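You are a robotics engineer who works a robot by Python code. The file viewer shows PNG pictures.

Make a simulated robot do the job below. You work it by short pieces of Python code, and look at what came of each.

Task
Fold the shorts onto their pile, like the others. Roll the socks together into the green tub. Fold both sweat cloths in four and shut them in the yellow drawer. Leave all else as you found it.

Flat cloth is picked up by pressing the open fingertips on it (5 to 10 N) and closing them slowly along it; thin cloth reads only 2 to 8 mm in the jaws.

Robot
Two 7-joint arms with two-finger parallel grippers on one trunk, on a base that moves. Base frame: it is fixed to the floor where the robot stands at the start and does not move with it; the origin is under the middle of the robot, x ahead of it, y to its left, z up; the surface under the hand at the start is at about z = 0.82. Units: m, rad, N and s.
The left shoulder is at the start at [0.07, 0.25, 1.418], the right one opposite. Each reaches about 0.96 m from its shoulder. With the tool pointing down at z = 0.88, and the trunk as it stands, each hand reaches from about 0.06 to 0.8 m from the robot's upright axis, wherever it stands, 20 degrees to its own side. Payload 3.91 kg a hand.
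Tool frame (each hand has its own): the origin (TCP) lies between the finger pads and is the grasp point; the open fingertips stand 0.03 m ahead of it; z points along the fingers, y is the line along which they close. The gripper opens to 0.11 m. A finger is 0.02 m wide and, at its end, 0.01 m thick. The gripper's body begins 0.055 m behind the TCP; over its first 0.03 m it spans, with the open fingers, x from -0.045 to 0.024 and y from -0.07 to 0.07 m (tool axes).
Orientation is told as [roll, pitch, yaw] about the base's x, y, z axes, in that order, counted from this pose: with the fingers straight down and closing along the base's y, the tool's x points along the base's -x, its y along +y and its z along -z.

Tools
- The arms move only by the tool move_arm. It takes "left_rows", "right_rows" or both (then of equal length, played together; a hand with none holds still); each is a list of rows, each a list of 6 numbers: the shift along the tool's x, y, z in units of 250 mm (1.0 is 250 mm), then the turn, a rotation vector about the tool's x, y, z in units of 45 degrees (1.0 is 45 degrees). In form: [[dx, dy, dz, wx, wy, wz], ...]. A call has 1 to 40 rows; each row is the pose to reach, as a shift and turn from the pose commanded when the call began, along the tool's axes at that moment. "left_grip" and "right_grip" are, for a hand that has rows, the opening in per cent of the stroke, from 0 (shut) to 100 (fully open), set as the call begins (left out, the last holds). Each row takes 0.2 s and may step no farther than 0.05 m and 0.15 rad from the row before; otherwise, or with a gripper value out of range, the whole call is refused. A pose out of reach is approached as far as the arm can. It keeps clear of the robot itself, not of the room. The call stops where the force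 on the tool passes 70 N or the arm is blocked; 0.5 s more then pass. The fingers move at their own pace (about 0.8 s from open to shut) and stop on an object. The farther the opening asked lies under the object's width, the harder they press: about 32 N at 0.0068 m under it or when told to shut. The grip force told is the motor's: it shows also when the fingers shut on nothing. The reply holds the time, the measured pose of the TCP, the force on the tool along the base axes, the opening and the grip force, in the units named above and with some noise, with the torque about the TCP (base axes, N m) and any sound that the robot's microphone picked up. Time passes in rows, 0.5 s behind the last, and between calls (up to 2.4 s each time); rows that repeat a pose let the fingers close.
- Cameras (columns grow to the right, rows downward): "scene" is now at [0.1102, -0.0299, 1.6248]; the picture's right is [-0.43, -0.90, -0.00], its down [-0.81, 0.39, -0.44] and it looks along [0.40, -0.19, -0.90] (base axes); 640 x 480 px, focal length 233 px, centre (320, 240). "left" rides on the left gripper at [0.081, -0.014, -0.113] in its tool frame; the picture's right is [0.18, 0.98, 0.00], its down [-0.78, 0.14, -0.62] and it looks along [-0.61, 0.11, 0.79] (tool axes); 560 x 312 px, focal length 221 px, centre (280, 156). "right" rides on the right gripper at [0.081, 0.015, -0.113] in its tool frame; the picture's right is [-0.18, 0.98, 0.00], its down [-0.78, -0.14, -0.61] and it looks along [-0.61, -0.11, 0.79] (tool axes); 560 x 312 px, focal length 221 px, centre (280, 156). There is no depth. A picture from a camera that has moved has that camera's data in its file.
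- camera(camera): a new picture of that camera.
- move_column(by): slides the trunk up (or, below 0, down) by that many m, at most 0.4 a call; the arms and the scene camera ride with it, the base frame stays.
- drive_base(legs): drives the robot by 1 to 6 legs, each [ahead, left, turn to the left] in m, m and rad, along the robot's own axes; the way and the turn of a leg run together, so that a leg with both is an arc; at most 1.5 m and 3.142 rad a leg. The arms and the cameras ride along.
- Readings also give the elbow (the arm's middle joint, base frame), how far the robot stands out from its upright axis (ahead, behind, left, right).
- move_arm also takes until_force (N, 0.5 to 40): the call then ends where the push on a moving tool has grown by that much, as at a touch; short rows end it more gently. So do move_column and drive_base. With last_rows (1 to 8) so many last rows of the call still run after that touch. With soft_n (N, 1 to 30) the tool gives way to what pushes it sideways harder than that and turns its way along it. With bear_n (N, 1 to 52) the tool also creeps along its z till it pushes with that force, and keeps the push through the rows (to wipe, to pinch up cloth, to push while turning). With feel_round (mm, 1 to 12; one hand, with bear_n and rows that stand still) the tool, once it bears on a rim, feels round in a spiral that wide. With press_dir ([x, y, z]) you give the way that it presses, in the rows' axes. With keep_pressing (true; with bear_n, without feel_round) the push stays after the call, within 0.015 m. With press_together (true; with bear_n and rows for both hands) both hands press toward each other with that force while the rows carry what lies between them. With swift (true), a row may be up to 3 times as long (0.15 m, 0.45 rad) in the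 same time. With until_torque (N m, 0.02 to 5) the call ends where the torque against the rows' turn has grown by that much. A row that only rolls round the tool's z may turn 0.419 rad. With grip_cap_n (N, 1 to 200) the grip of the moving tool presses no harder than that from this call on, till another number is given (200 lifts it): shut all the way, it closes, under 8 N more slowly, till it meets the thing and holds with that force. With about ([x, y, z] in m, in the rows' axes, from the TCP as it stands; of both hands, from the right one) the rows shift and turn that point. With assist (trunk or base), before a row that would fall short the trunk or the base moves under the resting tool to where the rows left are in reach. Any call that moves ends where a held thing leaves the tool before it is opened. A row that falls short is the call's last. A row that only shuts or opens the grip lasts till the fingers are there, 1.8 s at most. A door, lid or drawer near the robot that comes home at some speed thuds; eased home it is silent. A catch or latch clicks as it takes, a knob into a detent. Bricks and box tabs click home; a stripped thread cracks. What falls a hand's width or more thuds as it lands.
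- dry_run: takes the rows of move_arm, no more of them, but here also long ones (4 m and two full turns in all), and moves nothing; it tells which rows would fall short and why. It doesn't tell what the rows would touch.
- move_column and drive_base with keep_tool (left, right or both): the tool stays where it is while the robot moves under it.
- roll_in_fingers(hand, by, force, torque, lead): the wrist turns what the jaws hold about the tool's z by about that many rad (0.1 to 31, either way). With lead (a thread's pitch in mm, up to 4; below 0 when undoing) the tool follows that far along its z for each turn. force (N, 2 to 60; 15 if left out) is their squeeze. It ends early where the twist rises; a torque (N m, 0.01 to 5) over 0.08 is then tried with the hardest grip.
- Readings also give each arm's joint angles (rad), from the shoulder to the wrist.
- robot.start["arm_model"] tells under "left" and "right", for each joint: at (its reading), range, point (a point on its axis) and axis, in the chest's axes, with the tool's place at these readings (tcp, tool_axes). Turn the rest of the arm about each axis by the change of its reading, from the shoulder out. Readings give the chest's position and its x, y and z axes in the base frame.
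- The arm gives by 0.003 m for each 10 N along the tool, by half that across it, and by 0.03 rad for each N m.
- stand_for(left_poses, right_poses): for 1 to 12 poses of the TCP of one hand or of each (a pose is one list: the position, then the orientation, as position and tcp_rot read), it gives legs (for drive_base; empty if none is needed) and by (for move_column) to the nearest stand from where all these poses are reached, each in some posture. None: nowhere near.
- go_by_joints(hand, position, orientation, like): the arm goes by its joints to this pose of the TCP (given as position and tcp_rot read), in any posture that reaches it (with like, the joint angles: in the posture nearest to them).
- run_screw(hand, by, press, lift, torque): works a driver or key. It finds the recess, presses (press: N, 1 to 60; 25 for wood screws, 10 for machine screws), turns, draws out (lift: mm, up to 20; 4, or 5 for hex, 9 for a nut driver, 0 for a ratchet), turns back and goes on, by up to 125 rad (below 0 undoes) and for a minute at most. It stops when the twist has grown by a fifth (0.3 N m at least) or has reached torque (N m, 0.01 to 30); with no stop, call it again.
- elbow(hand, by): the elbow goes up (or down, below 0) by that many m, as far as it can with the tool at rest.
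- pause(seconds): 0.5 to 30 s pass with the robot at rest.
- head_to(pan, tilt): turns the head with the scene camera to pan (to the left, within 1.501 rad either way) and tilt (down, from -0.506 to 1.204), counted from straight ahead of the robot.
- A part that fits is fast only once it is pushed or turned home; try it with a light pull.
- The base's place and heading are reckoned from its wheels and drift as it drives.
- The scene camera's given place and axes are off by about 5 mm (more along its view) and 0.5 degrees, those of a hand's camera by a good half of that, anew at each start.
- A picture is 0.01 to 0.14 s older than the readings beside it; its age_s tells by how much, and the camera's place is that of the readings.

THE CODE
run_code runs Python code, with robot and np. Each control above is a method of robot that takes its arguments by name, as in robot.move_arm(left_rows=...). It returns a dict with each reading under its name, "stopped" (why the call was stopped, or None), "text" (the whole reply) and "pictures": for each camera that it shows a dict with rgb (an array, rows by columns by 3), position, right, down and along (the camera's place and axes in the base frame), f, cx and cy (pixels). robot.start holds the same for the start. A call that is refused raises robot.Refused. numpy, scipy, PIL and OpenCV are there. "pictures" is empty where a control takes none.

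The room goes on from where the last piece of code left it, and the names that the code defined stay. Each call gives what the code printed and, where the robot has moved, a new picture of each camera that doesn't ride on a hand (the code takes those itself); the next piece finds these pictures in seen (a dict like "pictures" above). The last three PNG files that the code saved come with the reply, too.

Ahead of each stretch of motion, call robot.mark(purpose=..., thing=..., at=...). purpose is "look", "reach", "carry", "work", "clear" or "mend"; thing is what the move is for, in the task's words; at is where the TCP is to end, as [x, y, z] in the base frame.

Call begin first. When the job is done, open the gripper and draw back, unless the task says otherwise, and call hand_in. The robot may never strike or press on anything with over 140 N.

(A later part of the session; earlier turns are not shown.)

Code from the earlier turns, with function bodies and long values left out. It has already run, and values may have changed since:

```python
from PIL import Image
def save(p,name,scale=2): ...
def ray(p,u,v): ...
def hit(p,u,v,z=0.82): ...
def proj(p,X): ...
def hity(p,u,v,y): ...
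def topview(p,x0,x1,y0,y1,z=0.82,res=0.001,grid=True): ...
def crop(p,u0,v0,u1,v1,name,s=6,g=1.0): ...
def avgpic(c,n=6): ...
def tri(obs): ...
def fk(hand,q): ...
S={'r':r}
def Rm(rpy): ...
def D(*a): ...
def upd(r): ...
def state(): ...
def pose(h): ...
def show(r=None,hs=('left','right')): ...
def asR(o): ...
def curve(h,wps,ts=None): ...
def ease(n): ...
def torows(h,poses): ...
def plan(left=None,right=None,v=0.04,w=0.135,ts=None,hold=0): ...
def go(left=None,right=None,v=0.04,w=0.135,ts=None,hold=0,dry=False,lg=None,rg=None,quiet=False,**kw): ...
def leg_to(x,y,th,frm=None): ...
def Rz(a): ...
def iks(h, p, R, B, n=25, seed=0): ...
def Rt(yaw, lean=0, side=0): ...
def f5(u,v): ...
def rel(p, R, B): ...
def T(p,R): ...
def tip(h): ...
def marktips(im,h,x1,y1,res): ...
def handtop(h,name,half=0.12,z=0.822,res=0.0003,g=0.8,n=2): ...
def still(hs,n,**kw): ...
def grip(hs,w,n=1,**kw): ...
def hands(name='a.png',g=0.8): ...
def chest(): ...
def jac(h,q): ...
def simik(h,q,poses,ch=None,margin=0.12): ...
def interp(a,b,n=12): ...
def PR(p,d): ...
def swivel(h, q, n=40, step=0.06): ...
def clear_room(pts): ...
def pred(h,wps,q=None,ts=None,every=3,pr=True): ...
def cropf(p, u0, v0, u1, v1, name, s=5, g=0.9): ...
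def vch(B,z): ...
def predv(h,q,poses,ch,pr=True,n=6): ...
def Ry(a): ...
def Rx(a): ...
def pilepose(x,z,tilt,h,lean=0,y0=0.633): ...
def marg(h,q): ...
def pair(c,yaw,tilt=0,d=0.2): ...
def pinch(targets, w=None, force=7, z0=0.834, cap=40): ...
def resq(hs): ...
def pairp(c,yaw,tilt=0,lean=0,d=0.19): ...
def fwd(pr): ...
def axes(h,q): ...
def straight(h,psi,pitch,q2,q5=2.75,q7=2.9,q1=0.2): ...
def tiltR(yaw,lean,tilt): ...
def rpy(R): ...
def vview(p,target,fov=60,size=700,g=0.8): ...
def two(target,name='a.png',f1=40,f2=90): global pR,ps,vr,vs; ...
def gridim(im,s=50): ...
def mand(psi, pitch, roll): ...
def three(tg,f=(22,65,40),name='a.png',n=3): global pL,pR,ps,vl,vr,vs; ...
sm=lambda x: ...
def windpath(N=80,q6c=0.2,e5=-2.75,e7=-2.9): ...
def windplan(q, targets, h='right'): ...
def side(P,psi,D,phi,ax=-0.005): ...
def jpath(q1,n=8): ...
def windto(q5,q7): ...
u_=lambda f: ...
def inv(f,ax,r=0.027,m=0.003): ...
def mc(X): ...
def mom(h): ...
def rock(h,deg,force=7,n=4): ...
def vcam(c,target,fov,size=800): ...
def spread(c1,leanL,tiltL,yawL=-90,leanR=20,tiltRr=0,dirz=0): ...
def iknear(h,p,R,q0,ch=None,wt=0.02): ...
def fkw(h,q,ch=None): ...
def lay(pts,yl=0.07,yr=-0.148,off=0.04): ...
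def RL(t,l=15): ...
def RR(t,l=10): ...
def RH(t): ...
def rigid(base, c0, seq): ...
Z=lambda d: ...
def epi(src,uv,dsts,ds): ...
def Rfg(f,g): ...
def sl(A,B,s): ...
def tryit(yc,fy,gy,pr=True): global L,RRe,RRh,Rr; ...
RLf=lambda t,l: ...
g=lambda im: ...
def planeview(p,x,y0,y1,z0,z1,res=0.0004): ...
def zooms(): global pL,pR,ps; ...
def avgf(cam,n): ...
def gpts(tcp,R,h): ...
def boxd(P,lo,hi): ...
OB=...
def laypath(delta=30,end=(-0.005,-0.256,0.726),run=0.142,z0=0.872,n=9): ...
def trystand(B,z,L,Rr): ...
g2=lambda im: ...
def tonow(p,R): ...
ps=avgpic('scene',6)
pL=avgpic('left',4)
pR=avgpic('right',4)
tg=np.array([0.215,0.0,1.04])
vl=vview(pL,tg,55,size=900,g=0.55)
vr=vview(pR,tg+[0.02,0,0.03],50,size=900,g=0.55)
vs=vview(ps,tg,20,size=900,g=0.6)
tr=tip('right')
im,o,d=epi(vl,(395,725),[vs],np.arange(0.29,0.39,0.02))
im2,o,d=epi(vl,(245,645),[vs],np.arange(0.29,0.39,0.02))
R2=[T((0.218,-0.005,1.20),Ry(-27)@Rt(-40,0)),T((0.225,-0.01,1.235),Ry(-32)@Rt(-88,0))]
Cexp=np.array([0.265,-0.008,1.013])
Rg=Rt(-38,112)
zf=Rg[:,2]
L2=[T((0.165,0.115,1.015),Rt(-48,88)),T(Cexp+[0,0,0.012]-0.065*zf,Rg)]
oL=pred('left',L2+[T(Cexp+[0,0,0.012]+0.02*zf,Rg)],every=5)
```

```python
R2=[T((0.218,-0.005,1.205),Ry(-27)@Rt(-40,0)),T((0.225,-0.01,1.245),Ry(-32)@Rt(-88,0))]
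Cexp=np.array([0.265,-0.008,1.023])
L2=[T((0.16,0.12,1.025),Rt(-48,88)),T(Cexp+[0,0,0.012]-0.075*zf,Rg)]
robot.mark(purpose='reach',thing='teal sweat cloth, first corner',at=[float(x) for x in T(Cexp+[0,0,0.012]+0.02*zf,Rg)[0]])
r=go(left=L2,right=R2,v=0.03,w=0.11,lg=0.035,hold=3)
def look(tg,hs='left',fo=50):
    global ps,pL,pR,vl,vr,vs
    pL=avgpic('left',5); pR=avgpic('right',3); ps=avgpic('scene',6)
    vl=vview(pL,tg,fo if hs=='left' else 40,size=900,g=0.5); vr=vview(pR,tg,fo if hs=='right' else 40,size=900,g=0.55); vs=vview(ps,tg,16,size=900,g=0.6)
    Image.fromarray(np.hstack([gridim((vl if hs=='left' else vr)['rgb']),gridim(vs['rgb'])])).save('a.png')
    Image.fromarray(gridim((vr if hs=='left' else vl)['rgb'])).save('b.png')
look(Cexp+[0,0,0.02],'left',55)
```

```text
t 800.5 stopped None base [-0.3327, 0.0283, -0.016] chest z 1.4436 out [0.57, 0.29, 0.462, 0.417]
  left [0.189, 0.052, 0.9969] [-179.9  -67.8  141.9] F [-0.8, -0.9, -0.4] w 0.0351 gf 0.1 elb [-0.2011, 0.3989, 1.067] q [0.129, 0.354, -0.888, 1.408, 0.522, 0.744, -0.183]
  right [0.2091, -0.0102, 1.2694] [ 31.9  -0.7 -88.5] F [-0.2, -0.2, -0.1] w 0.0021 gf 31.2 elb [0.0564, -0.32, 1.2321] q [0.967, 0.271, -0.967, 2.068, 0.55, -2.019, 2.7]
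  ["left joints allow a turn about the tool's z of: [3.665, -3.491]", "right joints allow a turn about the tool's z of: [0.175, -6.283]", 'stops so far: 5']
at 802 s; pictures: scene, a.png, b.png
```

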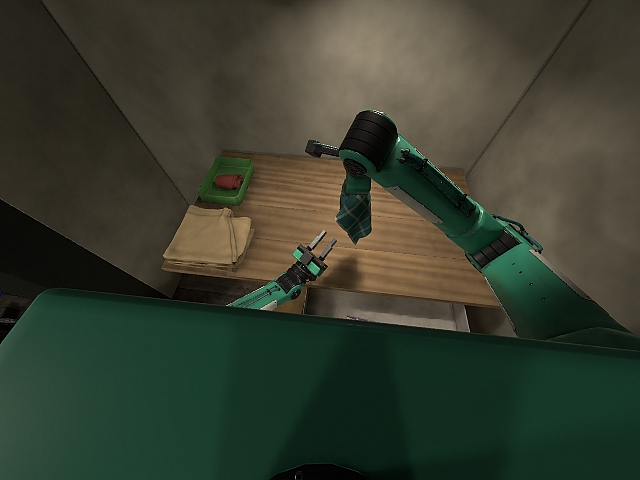

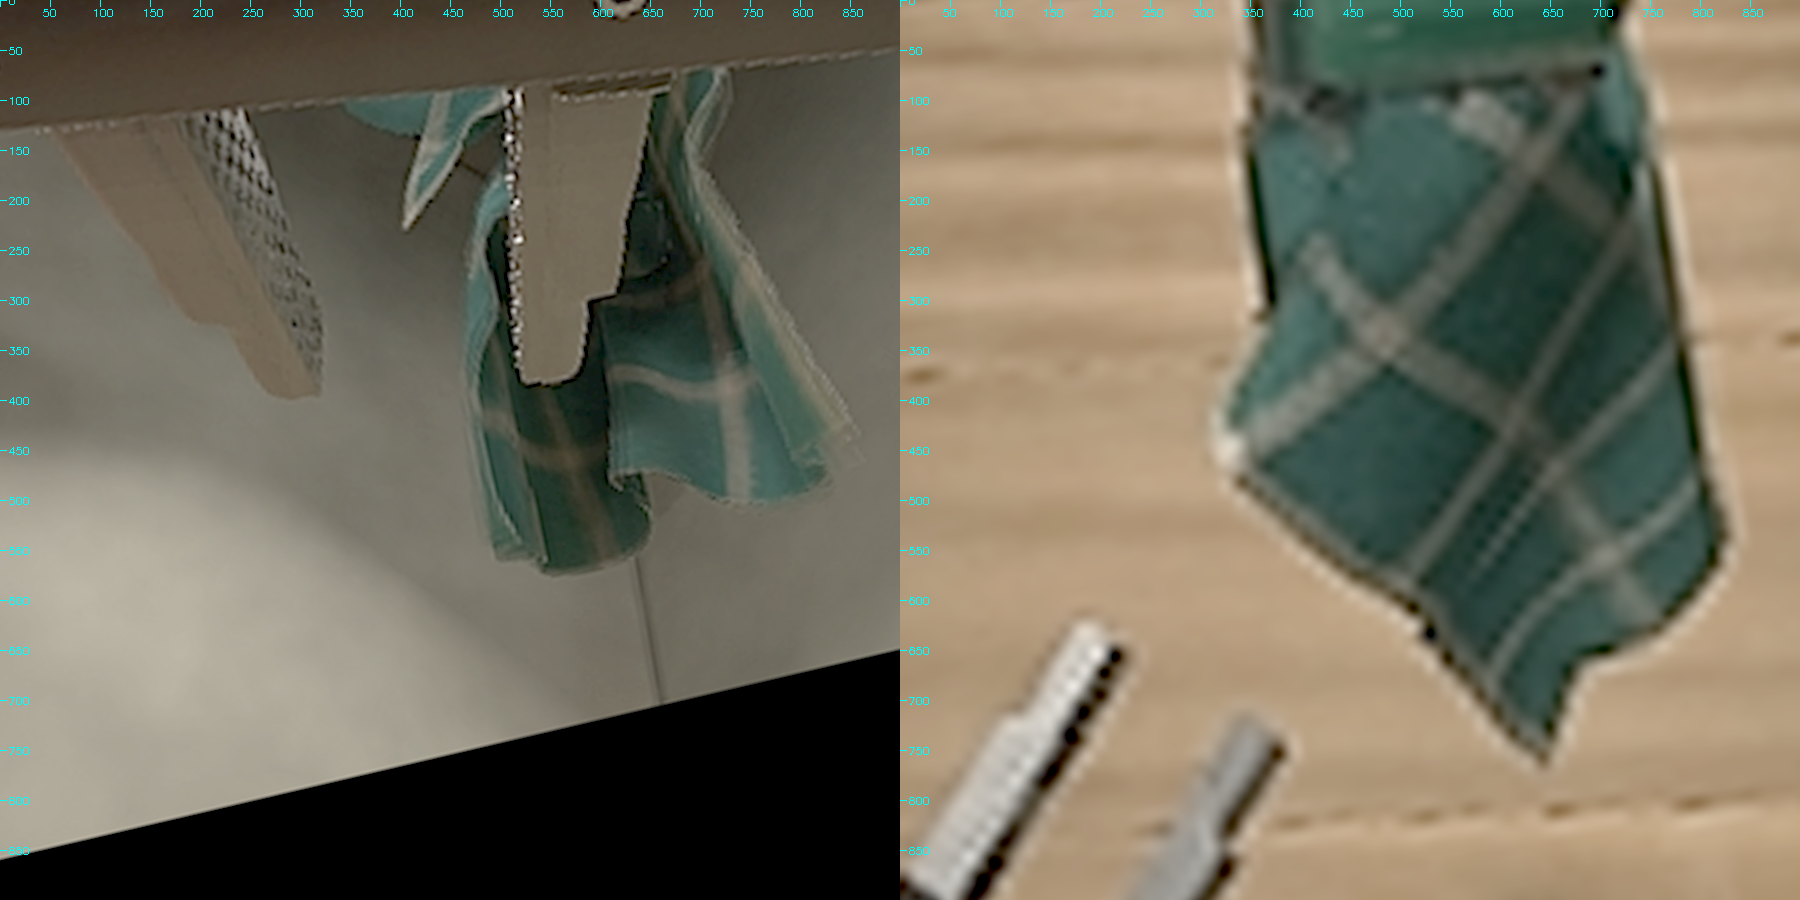

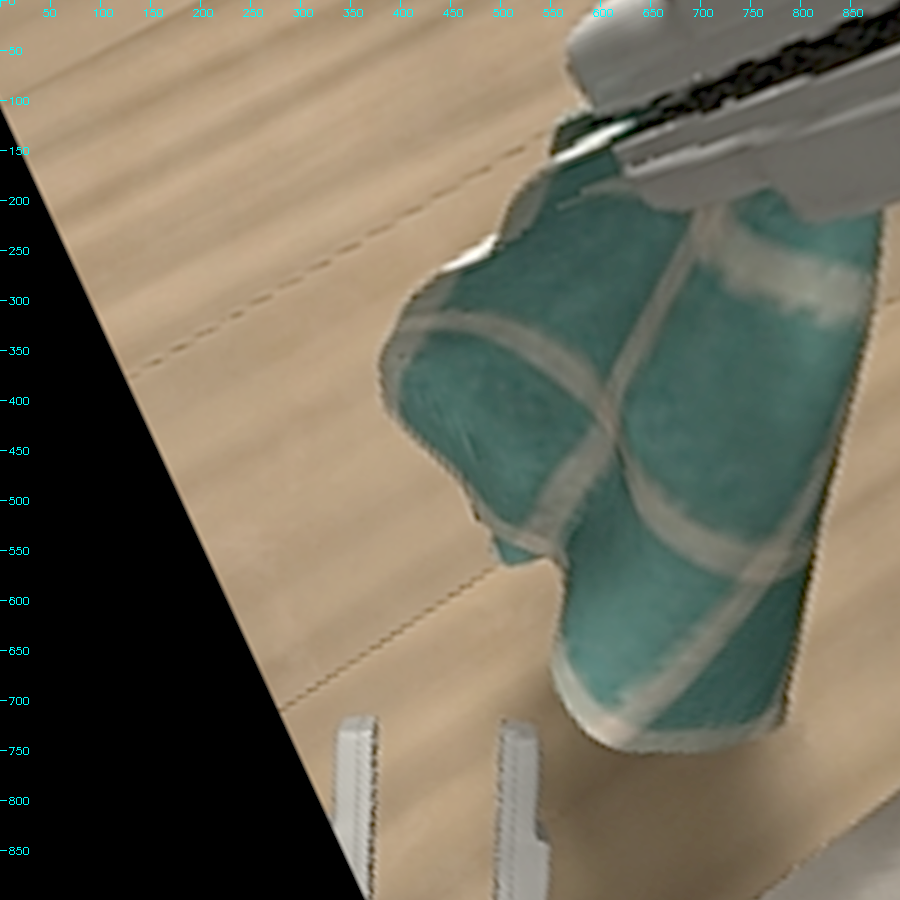

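```python
look(Cexp+[-0.005,-0.02,0.02],'left',55)
p,R=pose('left'); w=S['r']['left_grip_width']
for s in (1,-1):
    q=p+0.03*R[:,2]+s*(w/2+0.004)*R[:,1]-0.01*R[:,0]; q2=p+0.03*R[:,2]+s*(w/2)*R[:,1]+0.01*R[:,0]; print(q.round(3),'S',proj(vs,q).round(0),'R',proj(vr,q).round(0),'L',proj(vl,q2).round(0))
```

```text
[0.221 0.054 1.017] S [130. 678.] R [334. 763.] L [258. 356.]
[0.195 0.02  1.018] S [282. 756.] R [487. 748.] L [448. 358.]
at 802 s; pictures: a.png, b.png
```

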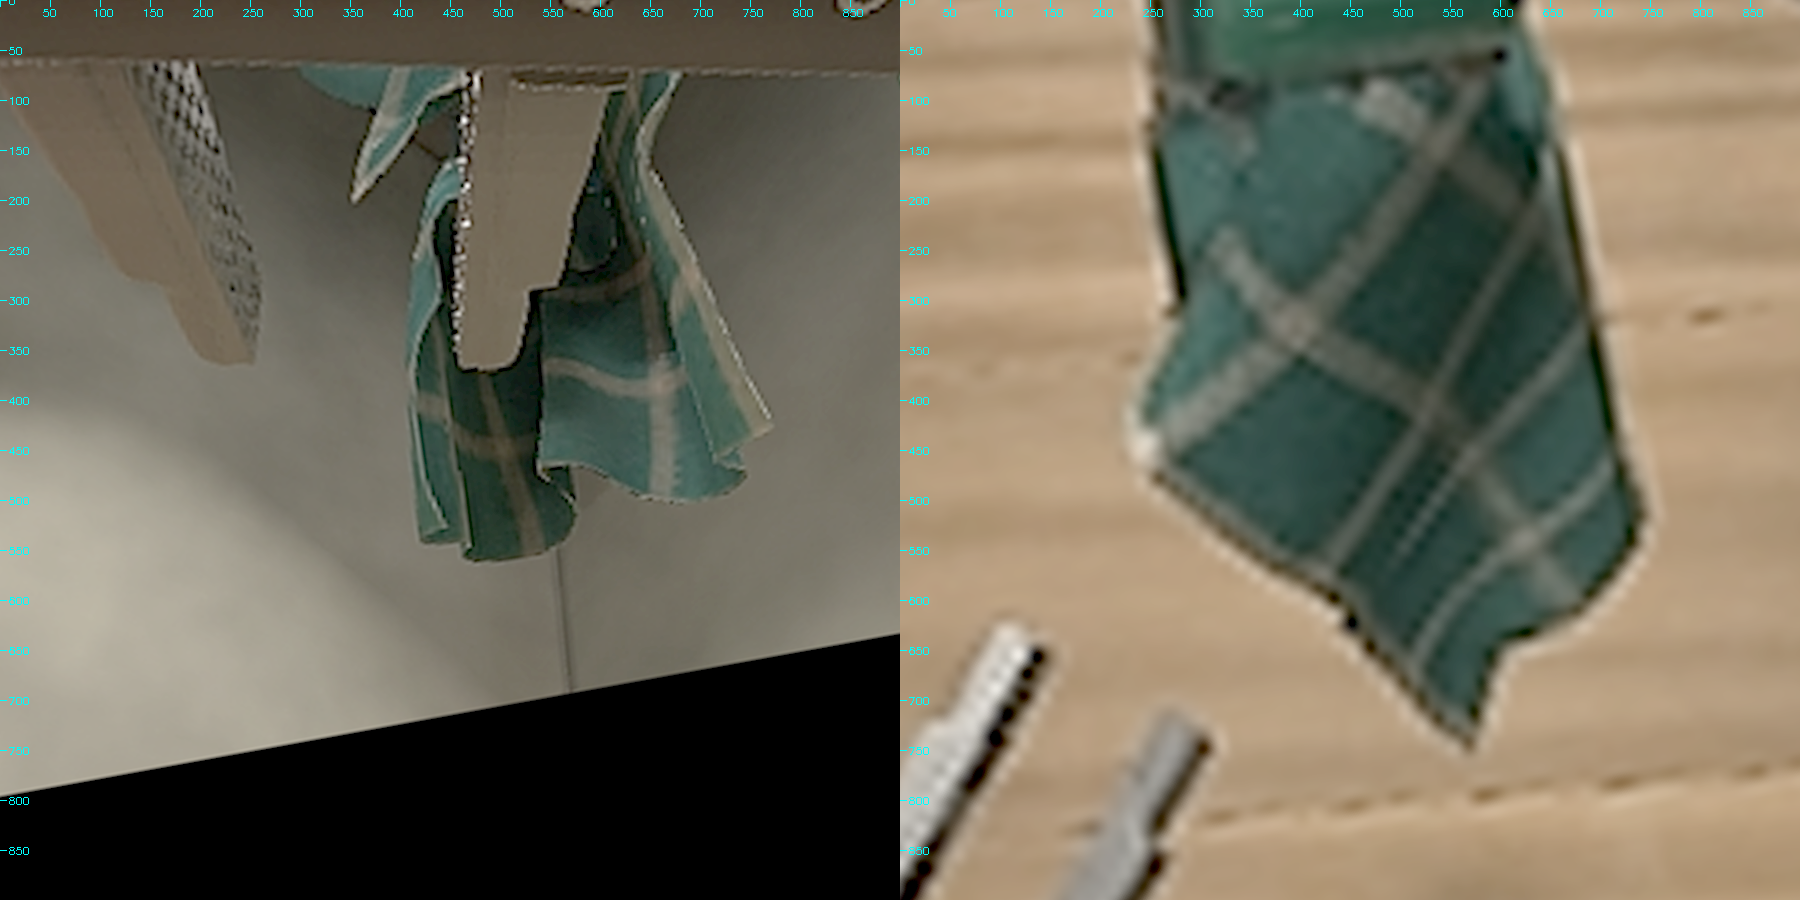

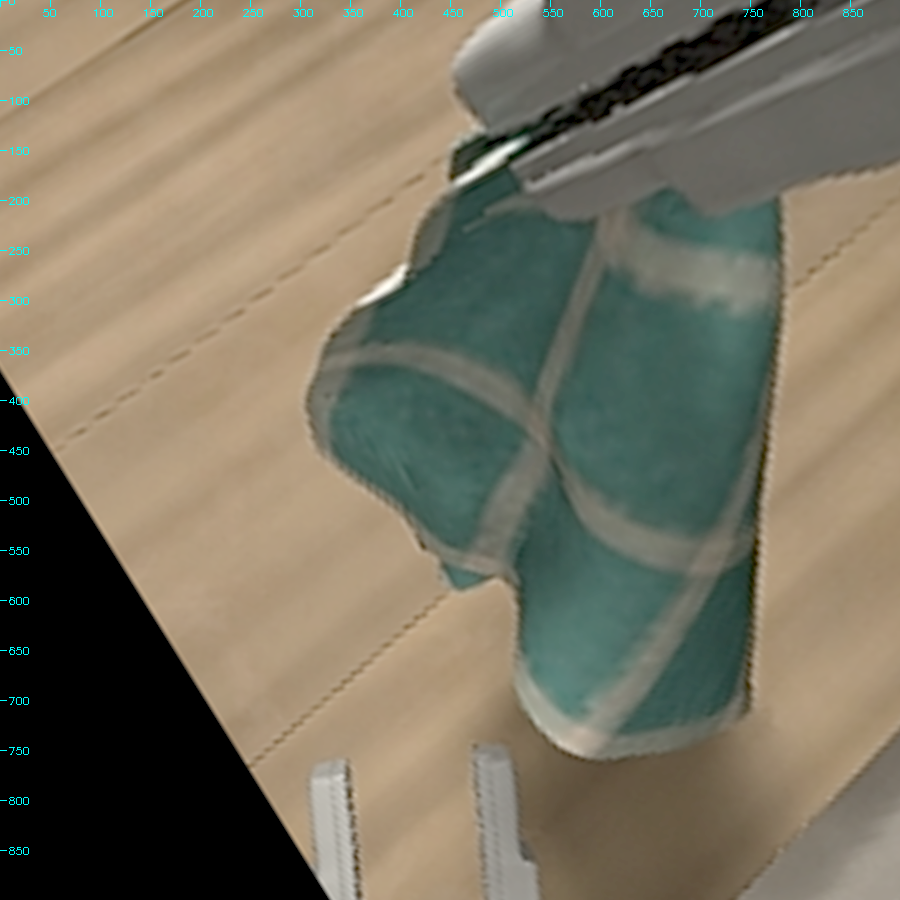

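```python
off=np.array([14,45])
print('A corner',tri([(vl,772,427),(vs,*(np.array([572,748])+off))]))
print('A far edge kink',tri([(vl,715,452),(vs,*(np.array([608,645])+off))]))
print('A far edge 2',tri([(vl,700,500),(vs,*(np.array([690,610])+off))]))
print('A side edge stripe',tri([(vl,700,285),(vs,*(np.array([512,678])+off))]))
print('A side edge stripe2',tri([(vl,650,170),(vs,*(np.array([430,590])+off))]))
print('B corner',tri([(vl,447,527),(vr,455,590)]),tri([(vl,447,527),(vs,*(np.array([450,622])+off))]))
for uv in [(447,527),(420,543),(467,555),(352,203)]:
    o,d=ray(vl,*uv); print(uv,[((o+d*t).round(3).tolist(),proj(vr,o+d*t).round(0).tolist(),(proj(vs,o+d*t)-off).round(0).tolist()) for t in (0.21,0.23,0.25)])
```

```text
A corner (array([ 0.1807, -0.0509,  1.007 ]), [array([-5.7, -0.8]), array([3.5, 3.4])])
A far edge kink (array([ 0.2005, -0.0619,  1.0199]), [array([-2.7, -0.5]), array([2.1, 1.8])])
A far edge 2 (array([ 0.2124, -0.0796,  1.0201]), [array([18.6,  3.4]), array([-15. , -12.9])])
A side edge stripe (array([ 0.1793, -0.0359,  1.0428]), [array([-5.6, -0.9]), array([4.4, 3.4])])
A side edge stripe2 (array([ 0.1788, -0.0205,  1.0785]), [array([-20.1,  -4.7]), array([20.3, 12.3])])
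B corner (array([ 0.2391, -0.0101,  0.9949]), [array([ 0., -0.]), array([-0.,  0.])]) (array([ 0.2357, -0.0194,  0.9938]), [array([41.8, 12.7]), array([-35.5, -16.4])])
(447, 527) [([0.25, -0.019, 1.006], [451.0, 537.0], [405.0, 532.0]), ([0.262, -0.029, 1.018], [447.0, 475.0], [439.0, 459.0]), ([0.275, -0.039, 1.03], [442.0, 412.0], [472.0, 386.0])]
(420, 543) [([0.256, -0.015, 1.002], [430.0, 535.0], [388.0, 522.0]), ([0.269, -0.025, 1.014], [423.0, 474.0], [419.0, 448.0]), ([0.282, -0.035, 1.026], [417.0, 411.0], [451.0, 375.0])]
(467, 555) [([0.25, -0.025, 1.0], [465.0, 530.0], [430.0, 541.0]), ([0.262, -0.036, 1.012], [462.0, 468.0], [466.0, 470.0]), ([0.275, -0.046, 1.023], [460.0, 406.0], [501.0, 399.0])]
(352, 203) [([0.219, 0.034, 1.056], [384.0, 689.0], [190.0, 537.0]), ([0.229, 0.029, 1.073], [369.0, 633.0], [203.0, 458.0]), ([0.238, 0.024, 1.09], [353.0, 572.0], [217.0, 377.0])]
at 802 s; pictures: none, as the robot has not moved
```

```python
CA=np.array([0.181,-0.051,1.007]); tA=np.array([0.76,-0.42,0.5]); sA=np.array([-0.04,0.38,0.92])
f_=np.array([0.75,-0.48,0.45]); Rg=Rfg(f_,(-0.18,0.42,0.89)); zf=Rg[:,2]; print(Rg.round(2))
tgt=CA+0.022*tA+0.010*sA
wl=[T((0.18,0.0,1.005),sl(pose('left')[1],Rg,0.6)),T(tgt-0.04*zf,Rg),T(tgt-0.012*zf,Rg)]
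o=pred('left',wl,every=20); print(min(boxd(gpts(*w,'left'),*OB['table']) for w in wl))
robot.mark(purpose='reach',thing='teal sweat cloth, first corner',at=[float(x) for x in T(tgt,Rg)[0]])
r=go(left=wl,v=0.02,w=0.1,lg=0.026)
look(CA+[0.005,0,0.012],'left',42)
```

```text
[[ 0.23  0.62  0.75]
 [-0.45  0.75 -0.48]
 [-0.86 -0.23  0.45]]
   left [0.177 0.041 0.994] q [ 0.12  0.32 -0.9   1.39  0.53  0.77 -0.18] elb [-0.2   0.39  1.06] gap 0.727 err 0.000 0.000
   left [ 0.166 -0.036  1.008] q [ 0.11  0.15 -0.92  1.32  0.56  0.82 -0.15] elb [-0.2   0.32  1.05] gap 0.635 err 0.000 0.000
0.022625959804239437
t 804.2 stopped None base [-0.3327, 0.0283, -0.016] chest z 1.4427 out [0.571, 0.29, 0.379, 0.418]
  left [0.1651, -0.0346, 1.0073] [-153.   -59.4  117.1] F [0.1, 0.9, 0.1] w 0.0264 gf 0.1 elb [-0.2098, 0.3215, 1.0493] q [0.099, 0.152, -0.911, 1.332, 0.552, 0.822, -0.141]
  ["left joints allow a turn about the tool's z of: [2.967, -3.491]", 'stops so far: 5']
at 804 s; pictures: scene, a.png, b.png
```

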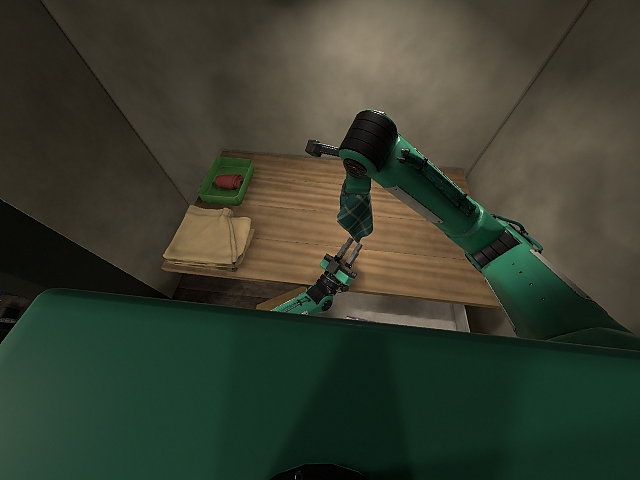

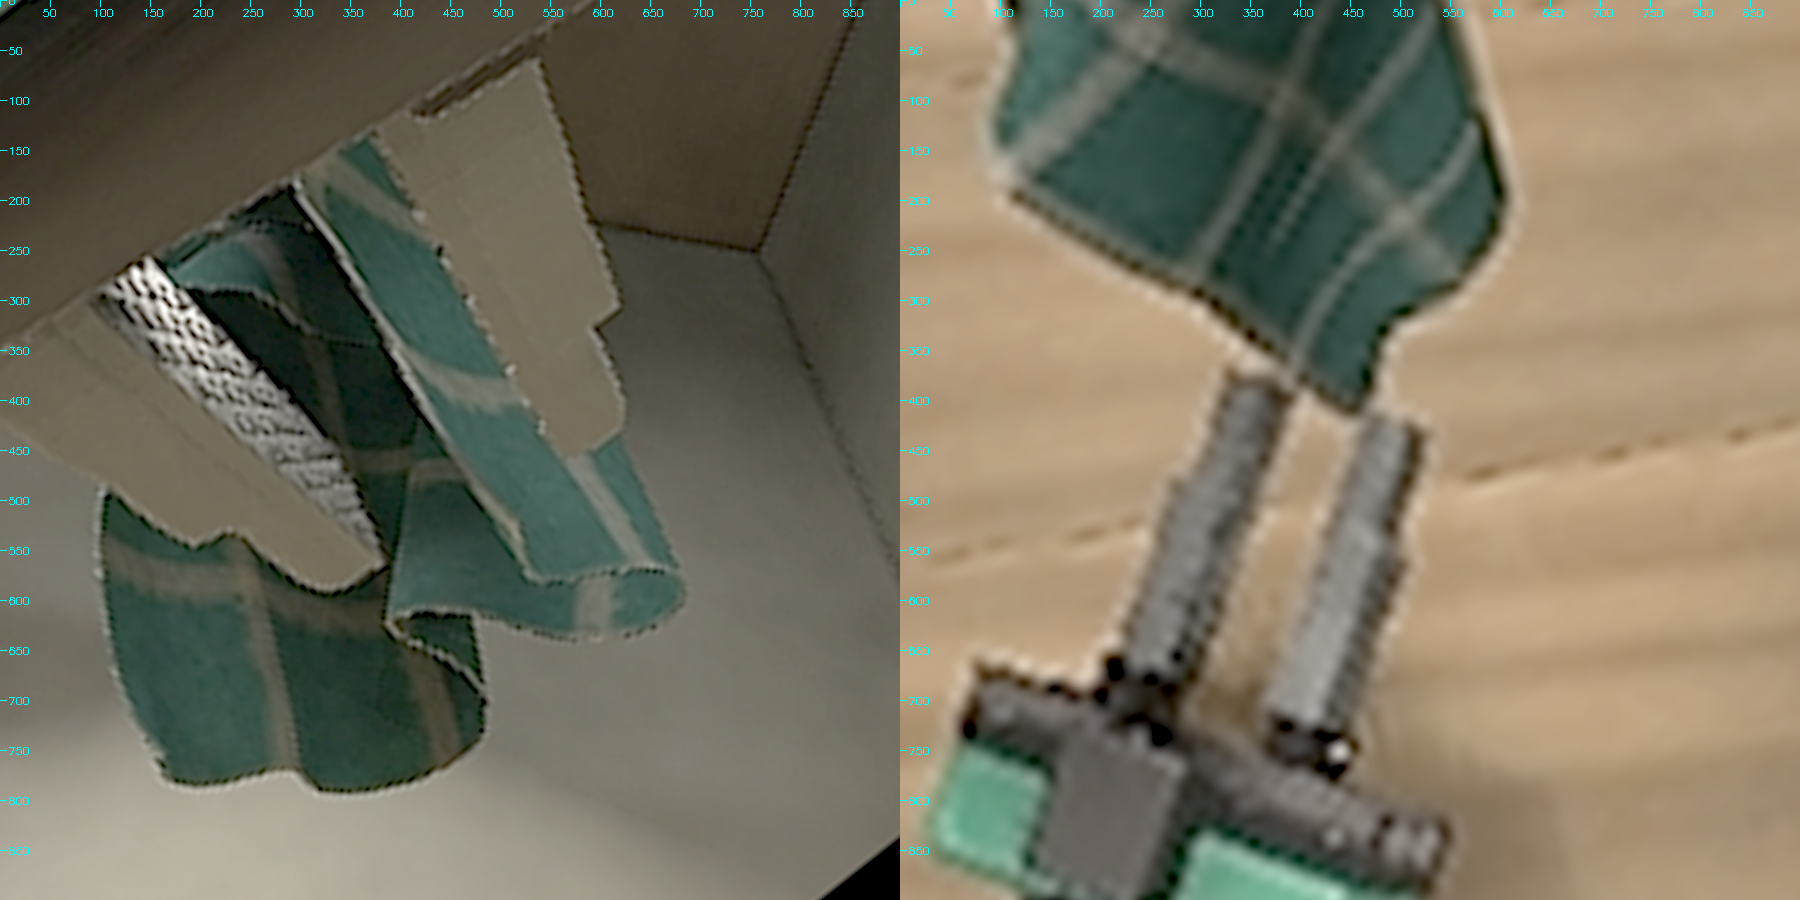

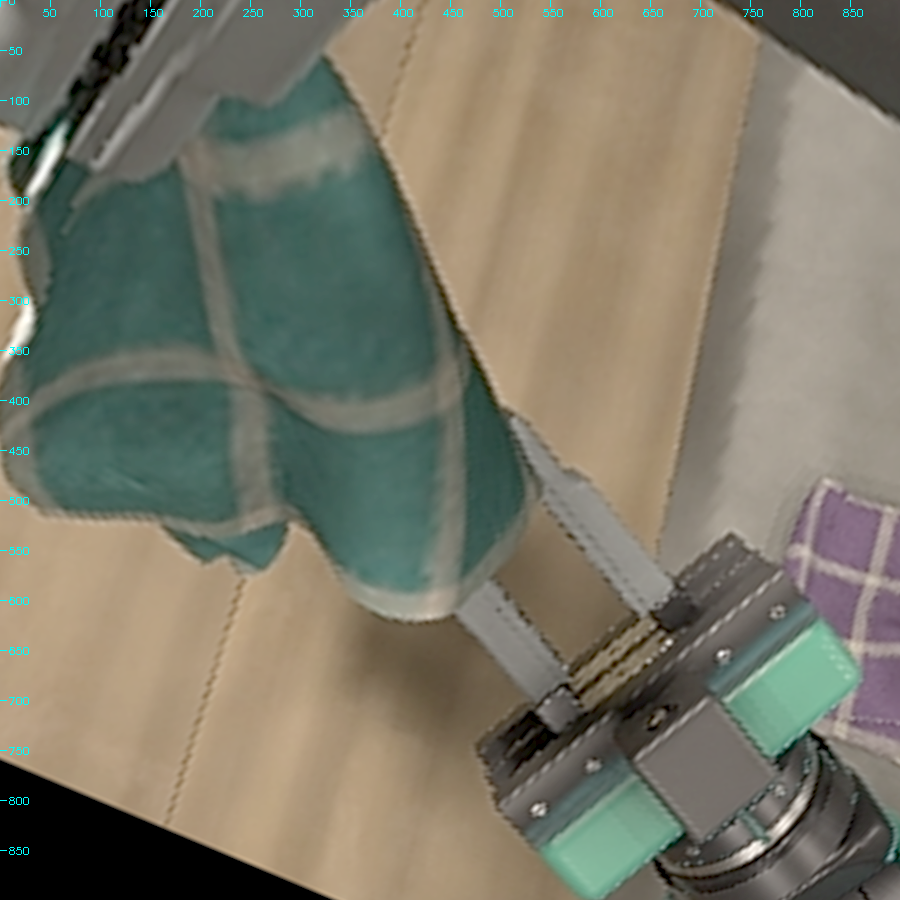

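```python
p,R=pose('left'); w=S['r']['left_grip_width']; tp=tip('left')
for s in (1,-1):
    q=p+0.03*R[:,2]+s*(w/2+0.004)*R[:,1]-0.008*R[:,0]; q2=p+0.03*R[:,2]+s*(w/2)*R[:,1]+0.01*R[:,0]; print(q.round(3),'S',proj(vs,q).round(0),'L',proj(vl,q2).round(0))
for nm,ul,us in (('corner',(527,578),(455,413)),('side stripe',(405,360),(392,378)),('far stripe',(635,565),(560,280))):
    X,e=tri([(vl,*ul),(vs,*(np.array(us)+off))]); print(nm,X.round(4),'tool',(R.T@(X-tp)).round(4),e)
print('old',(R.T@(CA-tp)).round(4),proj(vl,CA))
```

```text
[ 0.196 -0.032  1.024] S [363. 416.] L [377. 552.]
[ 0.175 -0.058  1.032] S [490. 453.] L [546. 459.]
corner [ 0.1924 -0.0599  1.0021] tool [ 0.0223 -0.0011  0.0003] [array([-21.5,   0.3]), array([11.7,  0.9])]
side stripe [ 0.1844 -0.042   1.0363] tool [-0.0171 -0.0004  0.0012] [array([-11.5,  -0.5]), array([ 7.4, -0.3])]
far stripe [ 0.2089 -0.0863  1.0277] tool [ 0.0161 -0.0167  0.0368] [array([-1.5,  0.1]), array([1. , 0.2])]
old [ 0.0114 -0.0025 -0.0104] [458.6268 477.4334]
at 804 s; pictures: none, as the robot has not moved
```

```python
t1=tp+R@np.array([0.010,-0.004,0.021])
robot.mark(purpose='reach',thing='teal sweat cloth, first corner',at=[float(x) for x in T(t1,R)[0]])
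r=go(left=[T(tp+R@np.array([0.006,-0.002,0.008]),R),T(t1,R)],v=0.012,quiet=True)
r=grip(('left',),0,n=1,grip_cap_n=200); show(r,['left'])
look(t1,'left',42)
```

```text
t 806.2 stopped None base [-0.3327, 0.0283, -0.016] chest z 1.4427 out [0.571, 0.29, 0.36, 0.418]
  left [0.1802, -0.0522, 1.0097] [-152.9  -59.4  116.9] F [0.4, 0.3, 0.0] w 0.0017 gf 32.5 elb [-0.1935, 0.3052, 1.05] q [0.136, 0.105, -0.909, 1.279, 0.548, 0.813, -0.138]
  ["left joints allow a turn about the tool's z of: [2.618, -3.316]", 'stops so far: 5']
at 808 s; pictures: scene, a.png, b.png
```

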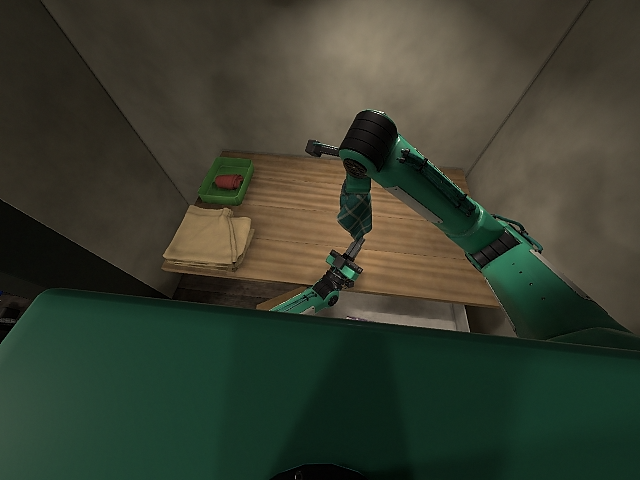

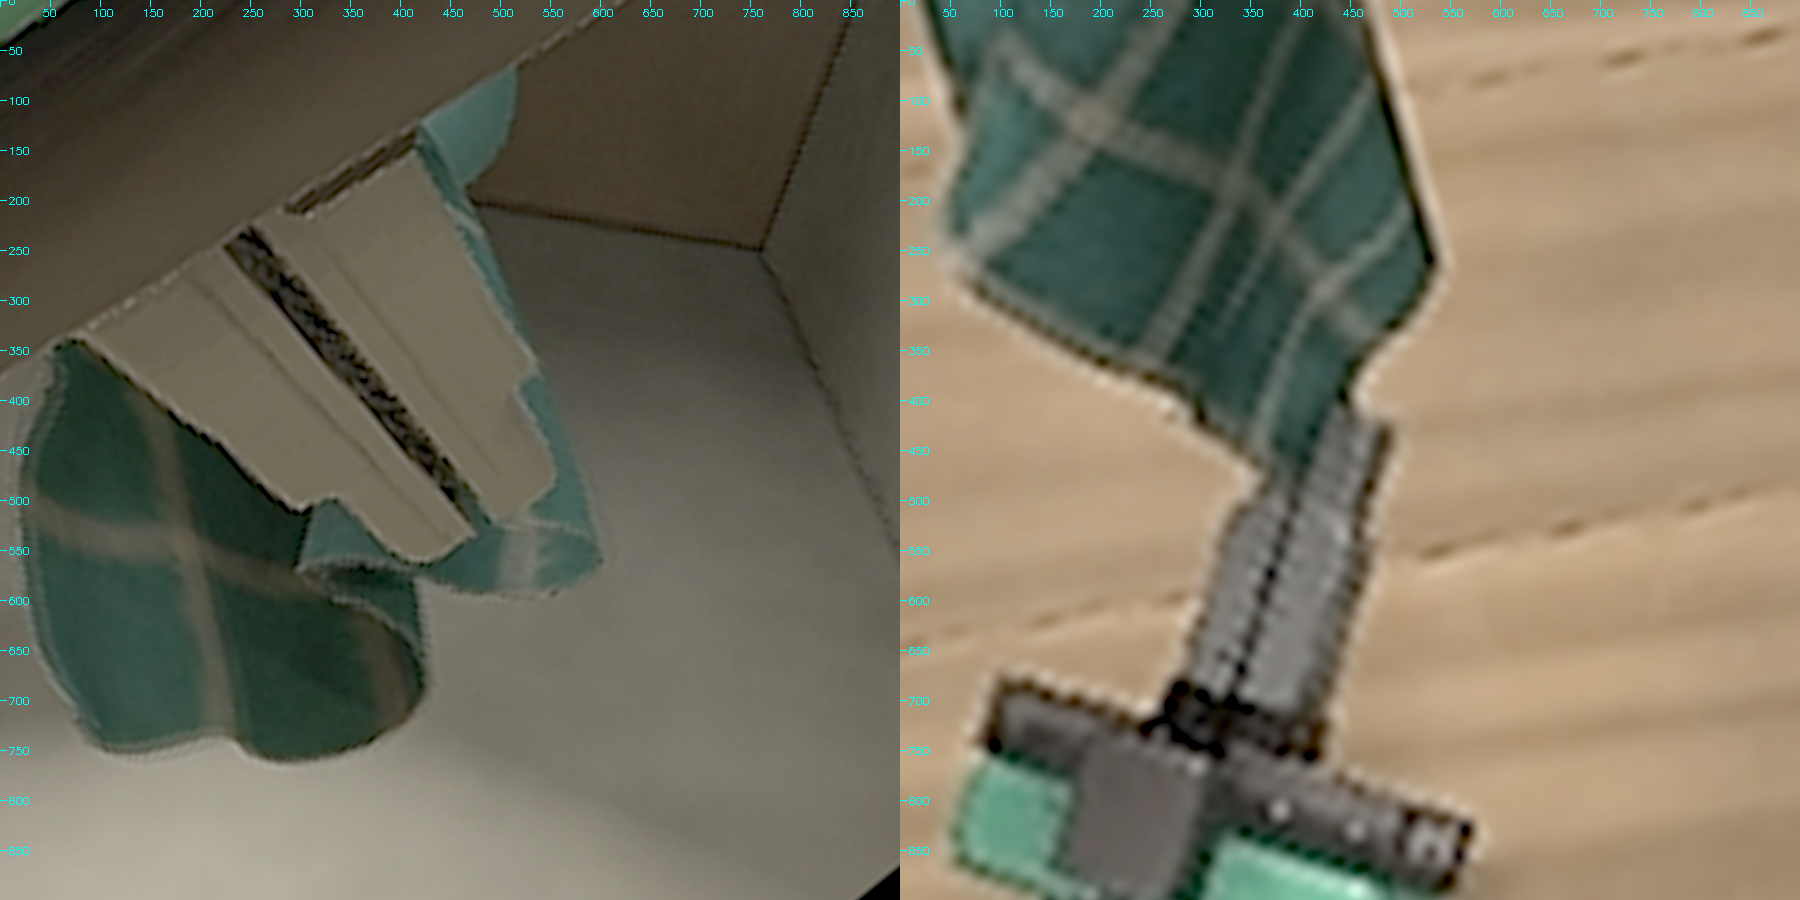

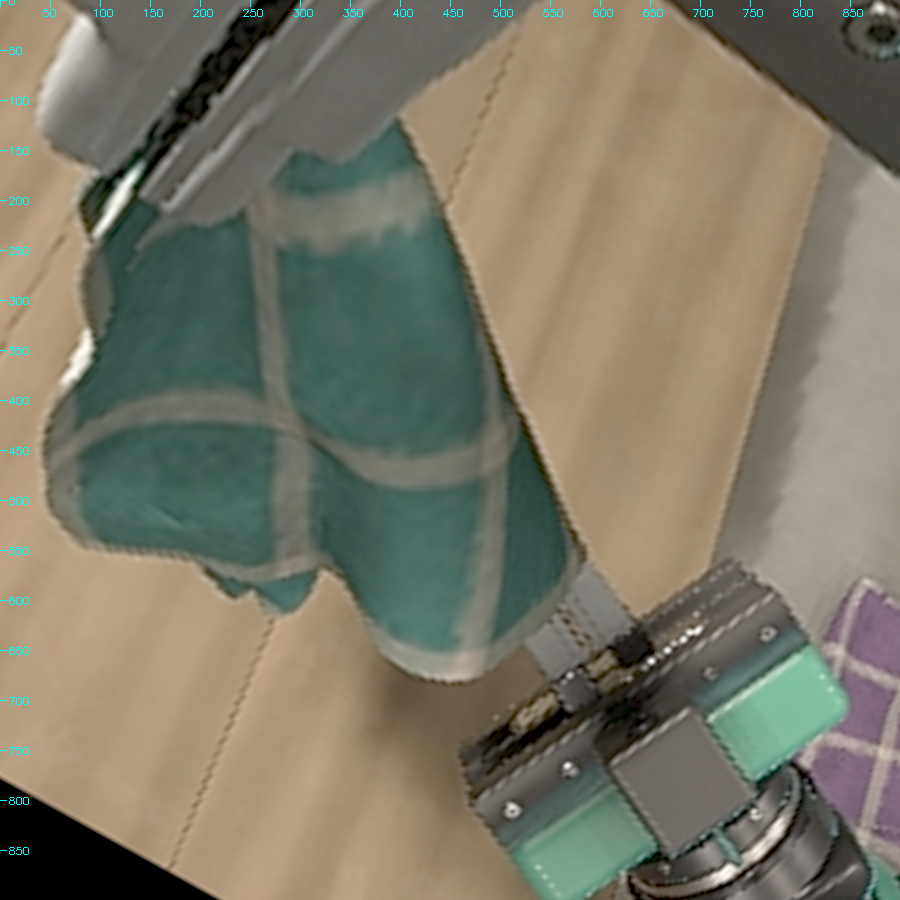

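```python
def tilt(hd,l): return Z(hd)@Ry(-l)@Z(-hd)
L1=[T((0.195,-0.005,1.05),Rt(-35,100)),T((0.19,0.06,1.10),Rt(-35,75)),T((0.20,0.09,1.16),tilt(-35,48)@Rt(-20,0))]
R1=[T((0.225,-0.05,1.235),Ry(-30)@Rt(-55,0)),T((0.22,-0.08,1.21),Ry(-27)@Rt(-15,0)),T((0.21,-0.09,1.17),tilt(30,28)@Rt(25,0))]
L2=[T((0.22,0.07,1.21),tilt(-35,34)@Rt(15,0)),T((0.235,0.045,1.24),tilt(-35,27)@Rt(52,0))]
R2=[T((0.175,-0.13,1.12),Rt(45,45)),T((0.155,-0.115,1.04),Rt(58,72))]
a=pred('left',L1,every=7); b=pred('right',R1,every=7); ch=chest()
a2=predv('left',a[-1][0],[L1[-1]]+L2,ch); b2_=predv('right',b[-1][0],[R1[-1]]+R2,ch)
pl=plan(L1,R1); print([round(float(np.linalg.norm((x[0]+0.03*x[1][:,2])-(y[0]+0.03*y[1][:,2]))),3) for x,y in zip(pl['left'],pl['right'])])
go(left=L1+L2,right=R1+R2,dry=True)
```

```text
left [ 0.178 -0.041  1.014] q [ 0.11  0.14 -0.89  1.35  0.56  0.73 -0.19] elb [-0.2   0.32  1.05] gap 0.633 err 0.000 0.000
   left [0.167 0.086 1.126] q [-0.17 -0.01 -0.26  2.2   0.36 -0.91 -0.34] elb [-0.31  0.27  1.05] gap 0.766 err 0.000 0.000
   left [0.182 0.103 1.18 ] q [ 0.1  -0.14 -0.2   2.26  0.19 -1.61 -0.08] elb [-0.2   0.22  1.05] gap 0.733 err 0.000 0.000
   right [ 0.209 -0.016  1.269] q [ 1.09  0.36 -1.1   2.07  0.69 -1.92  2.76] elb [ 0.07 -0.35  1.28] gap 0.199 err 0.000 0.000
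   right [ 0.208 -0.07   1.248] q [ 1.23  0.57 -1.27  2.11  0.88 -1.73  1.9 ] elb [ 0.06 -0.43  1.33] gap 0.128 err 0.000 0.000
   right [ 0.199 -0.096  1.2  ] q [ 1.23  0.77 -1.4   2.15  0.96 -1.32  0.98] elb [ 0.01 -0.49  1.35] gap 0.049 err 0.000 0.000
   right [ 0.198 -0.097  1.196] q [ 1.23  0.79 -1.41  2.15  0.97 -1.29  0.92] elb [ 0.01 -0.49  1.35] gap 0.044 err 0.000 0.000
   left [0.206 0.08  1.235] q [ 0.38 -0.28 -0.22  2.14  0.01 -2.01  0.55] elb [-0.1   0.16  1.09] mingap 0.674 err 0.001 0.006
   left [0.224 0.053 1.267] q [ 0.56 -0.28 -0.28  2.01  0.02 -2.01  1.31] elb [-0.04  0.16  1.13] mingap 0.671 err 0.029 0.154
   right [ 0.16  -0.145  1.141] q [ 1.02  1.08 -1.48  2.24  0.71 -0.72  0.59] elb [-0.09 -0.57  1.34] mingap -0.053 err 0.000 0.000
   right [ 0.14  -0.139  1.049] q [ 0.51  1.05 -1.27  1.96  0.23  0.08  0.58] elb [-0.16 -0.56  1.26] mingap -0.058 err 0.000 0.000
[0.223, 0.213, 0.205, 0.197, 0.191, 0.187, 0.183, 0.182, 0.181, 0.18, 0.18, 0.179, 0.18, 0.18, 0.18, 0.181]
24 rows: every row is in reach
at 808 s; pictures: scene
```

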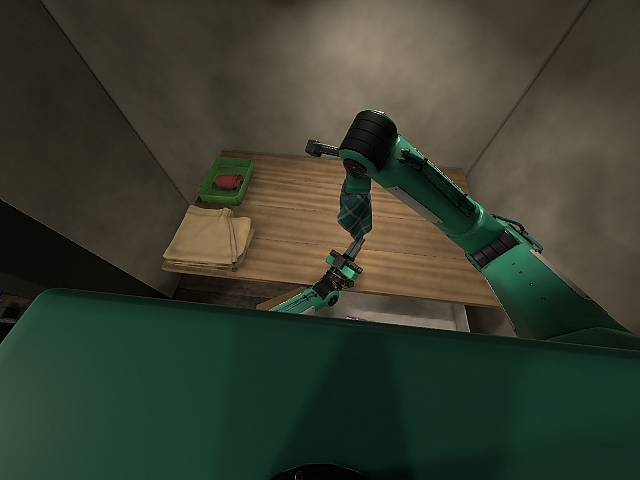

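```python
L1=[T((0.195,0.01,1.045),Rt(-37,102)),T((0.195,0.11,1.09),Rt(-35,78)),T((0.215,0.175,1.15),tilt(-30,52)@Rt(-15,0))]
R1=[T((0.23,-0.005,1.235),Ry(-32)@Rt(-55,0)),T((0.235,0.0,1.21),Ry(-32)@Rt(-15,0)),T((0.24,0.005,1.17),tilt(22,38)@Rt(20,0))]
L2=[T((0.24,0.155,1.20),tilt(-25,40)@Rt(18,0)),T((0.255,0.13,1.235),tilt(-25,34)@Rt(55,0))]
R2=[T((0.19,-0.03,1.12),Rt(38,52)),T((0.175,-0.02,1.04),Rt(52,74))]
a=pred('left',L1,every=7); b=pred('right',R1,every=7); ch=chest()
a2=predv('left',a[-1][0],[L1[-1]]+L2,ch); b2_=predv('right',b[-1][0],[R1[-1]]+R2,ch)
pl=plan(L1,R1); print([round(float(np.linalg.norm((x[0]+0.03*x[1][:,2])-(y[0]+0.03*y[1][:,2]))),3) for x,y in zip(pl['left'],pl['right'])])
go(left=L1+L2,right=R1+R2,dry=True)
```

```text
left [ 0.178 -0.039  1.013] q [ 0.11  0.15 -0.89  1.35  0.55  0.73 -0.18] elb [-0.2   0.32  1.05] gap 0.636 err 0.000 0.000
   left [0.173 0.149 1.116] q [-0.17  0.22 -0.22  2.19  0.51 -0.76 -0.24] elb [-0.31  0.36  1.05] gap 0.827 err 0.000 0.000
   left [0.195 0.187 1.168] q [ 0.07  0.15 -0.12  2.27  0.41 -1.42  0.08] elb [-0.21  0.34  1.05] gap 0.842 err 0.000 0.000
   right [ 0.209 -0.01   1.269] q [ 1.1   0.35 -1.11  2.06  0.69 -1.92  2.77] elb [ 0.08 -0.35  1.28] gap 0.205 err 0.000 0.000
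   right [ 0.217 -0.002  1.249] q [ 1.27  0.4  -1.34  2.02  0.8  -1.75  2.03] elb [ 0.09 -0.36  1.34] gap 0.191 err 0.000 0.000
   right [ 0.223 -0.002  1.198] q [ 1.31  0.52 -1.56  2.06  0.7  -1.33  1.3 ] elb [ 0.08 -0.41  1.35] gap 0.145 err 0.000 0.000
   right [ 0.223 -0.002  1.194] q [ 1.31  0.54 -1.57  2.06  0.7  -1.29  1.26] elb [ 0.07 -0.41  1.35] gap 0.141 err 0.000 0.000
   left [0.223 0.163 1.223] q [ 0.33 -0.09 -0.12  2.21  0.14 -1.87  0.55] elb [-0.11  0.24  1.07] mingap 0.750 err 0.000 0.000
   left [0.24  0.137 1.26 ] q [ 0.48 -0.3  -0.07  2.11 -0.08 -2.01  1.05] elb [-0.07  0.16  1.11] mingap 0.671 err 0.008 0.040
   right [ 0.171 -0.045  1.138] q [ 1.14  0.79 -1.68  2.22  0.25 -0.89  1.15] elb [-0.   -0.5   1.32] mingap 0.034 err 0.000 0.000
   right [ 0.157 -0.043  1.048] q [ 0.55  0.82 -1.33  1.96 -0.61 -0.23  1.41] elb [-0.12 -0.5   1.2 ] mingap 0.003 err 0.000 0.000
[0.225, 0.216, 0.208, 0.199, 0.192, 0.185, 0.179, 0.176, 0.174, 0.172, 0.172, 0.172, 0.172, 0.172, 0.173, 0.173]
22 rows: every row is in reach
at 808 s; pictures: scene
```

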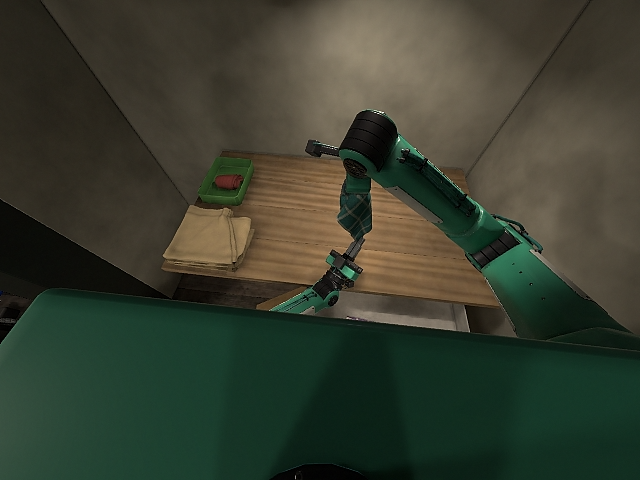

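```python
L1=[T((0.195,0.01,1.045),Rt(-38,102)),T((0.195,0.11,1.09),Rt(-40,78)),T((0.215,0.175,1.15),tilt(-42,52)@Rt(-22,0))]
robot.mark(purpose='work',thing='teal sweat cloth, hang it by a corner',at=[float(x) for x in L1[-1][0]])
r=go(left=L1,right=R1,v=0.035,w=0.13)
if not r['stopped']:
    r=upd(robot.elbow(hand='right',by=-0.16)); show(r,('left','right'))
L2=[T((0.24,0.155,1.20),tilt(-42,40)@Rt(15,0)),T((0.255,0.13,1.235),tilt(-42,34)@Rt(52,0))]
a2=pred('left',L2,every=5); b2_=pred('right',R2,every=3); go(left=L2,right=R2,dry=True)
```

```text
t 811.4 stopped None base [-0.3327, 0.0283, -0.016] chest z 1.4439 out [0.585, 0.29, 0.501, 0.504]
  left [0.1946, 0.1903, 1.1688] [-23.2 -48.  -12. ] F [1.3, 0.1, -0.5] w 0.0017 gf 31.8 elb [-0.189, 0.4498, 1.0913] q [0.138, 0.461, -0.227, 2.232, 0.728, -1.278, 0.201]
  right [0.2221, -0.0025, 1.196] [  1.3 -37.9  19.7] F [0.0, 1.3, -1.2] w 0.0021 gf 31.8 elb [0.0649, -0.4157, 1.3351] q [1.251, 0.532, -1.499, 2.07, 0.677, -1.344, 1.211]
  ["left joints allow a turn about the tool's z of: [5.236, -1.92]", "right joints allow a turn about the tool's z of: [2.793, -5.236]", 'stops so far: 5']
t 813.2 stopped None base [-0.3327, 0.0283, -0.016] chest z 1.4432 out [0.585, 0.29, 0.501, 0.454]
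  left [0.1944, 0.1908, 1.1684] [-23.3 -48.1 -12. ] F [0.2, 0.1, -0.9] w 0.0017 gf 31.8 elb [-0.189, 0.4498, 1.0913] q [0.138, 0.461, -0.229, 2.231, 0.728, -1.276, 0.199]
  right [0.2219, -0.002, 1.1958] [  1.3 -37.9  19.7] F [-0.8, 0.2, 0.6] w 0.0021 gf 32.4 elb [-0.0069, -0.3533, 1.1727] q [0.742, 0.358, -0.934, 2.068, 0.436, -1.627, 0.764]
  ['stops so far: 5']
   left [0.198 0.189 1.174] q [ 0.17  0.43 -0.23  2.22  0.71 -1.33  0.26] elb [-0.18  0.44  1.09] gap 0.867 err 0.000 0.000
   left [0.226 0.168 1.223] q [ 0.41  0.22 -0.22  2.15  0.61 -1.78  0.85] elb [-0.08  0.36  1.09] gap 0.829 err 0.000 0.000
   left [0.242 0.143 1.258] q [ 0.59  0.21 -0.32  2.07  0.63 -1.9   1.56] elb [-0.03  0.35  1.13] gap 0.795 err 0.000 0.000
   left [0.243 0.141 1.26 ] q [ 0.61  0.24 -0.35  2.07  0.66 -1.9   1.64] elb [-0.02  0.36  1.13] gap 0.792 err 0.000 0.000
   right [ 0.211 -0.012  1.188] q [ 0.7   0.42 -0.93  2.11  0.44 -1.55  0.73] elb [-0.02 -0.37  1.17] gap 0.147 err 0.000 0.000
   right [ 0.169 -0.045  1.13 ] q [ 0.46  0.69 -0.95  2.2   0.37 -0.96  0.53] elb [-0.12 -0.47  1.16] gap 0.050 err 0.000 0.000
   right [ 0.157 -0.043  1.06 ] q [ 0.31  0.75 -1.    2.    0.27 -0.28  0.41] elb [-0.17 -0.48  1.16] gap 0.036 err 0.000 0.000
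   right [ 0.157 -0.043  1.048] q [ 0.3   0.75 -1.02  1.95  0.27 -0.18  0.39] elb [-0.17 -0.48  1.16] gap 0.037 err 0.000 0.000
12 rows: every row is in reach
at 813 s; pictures: scene
```

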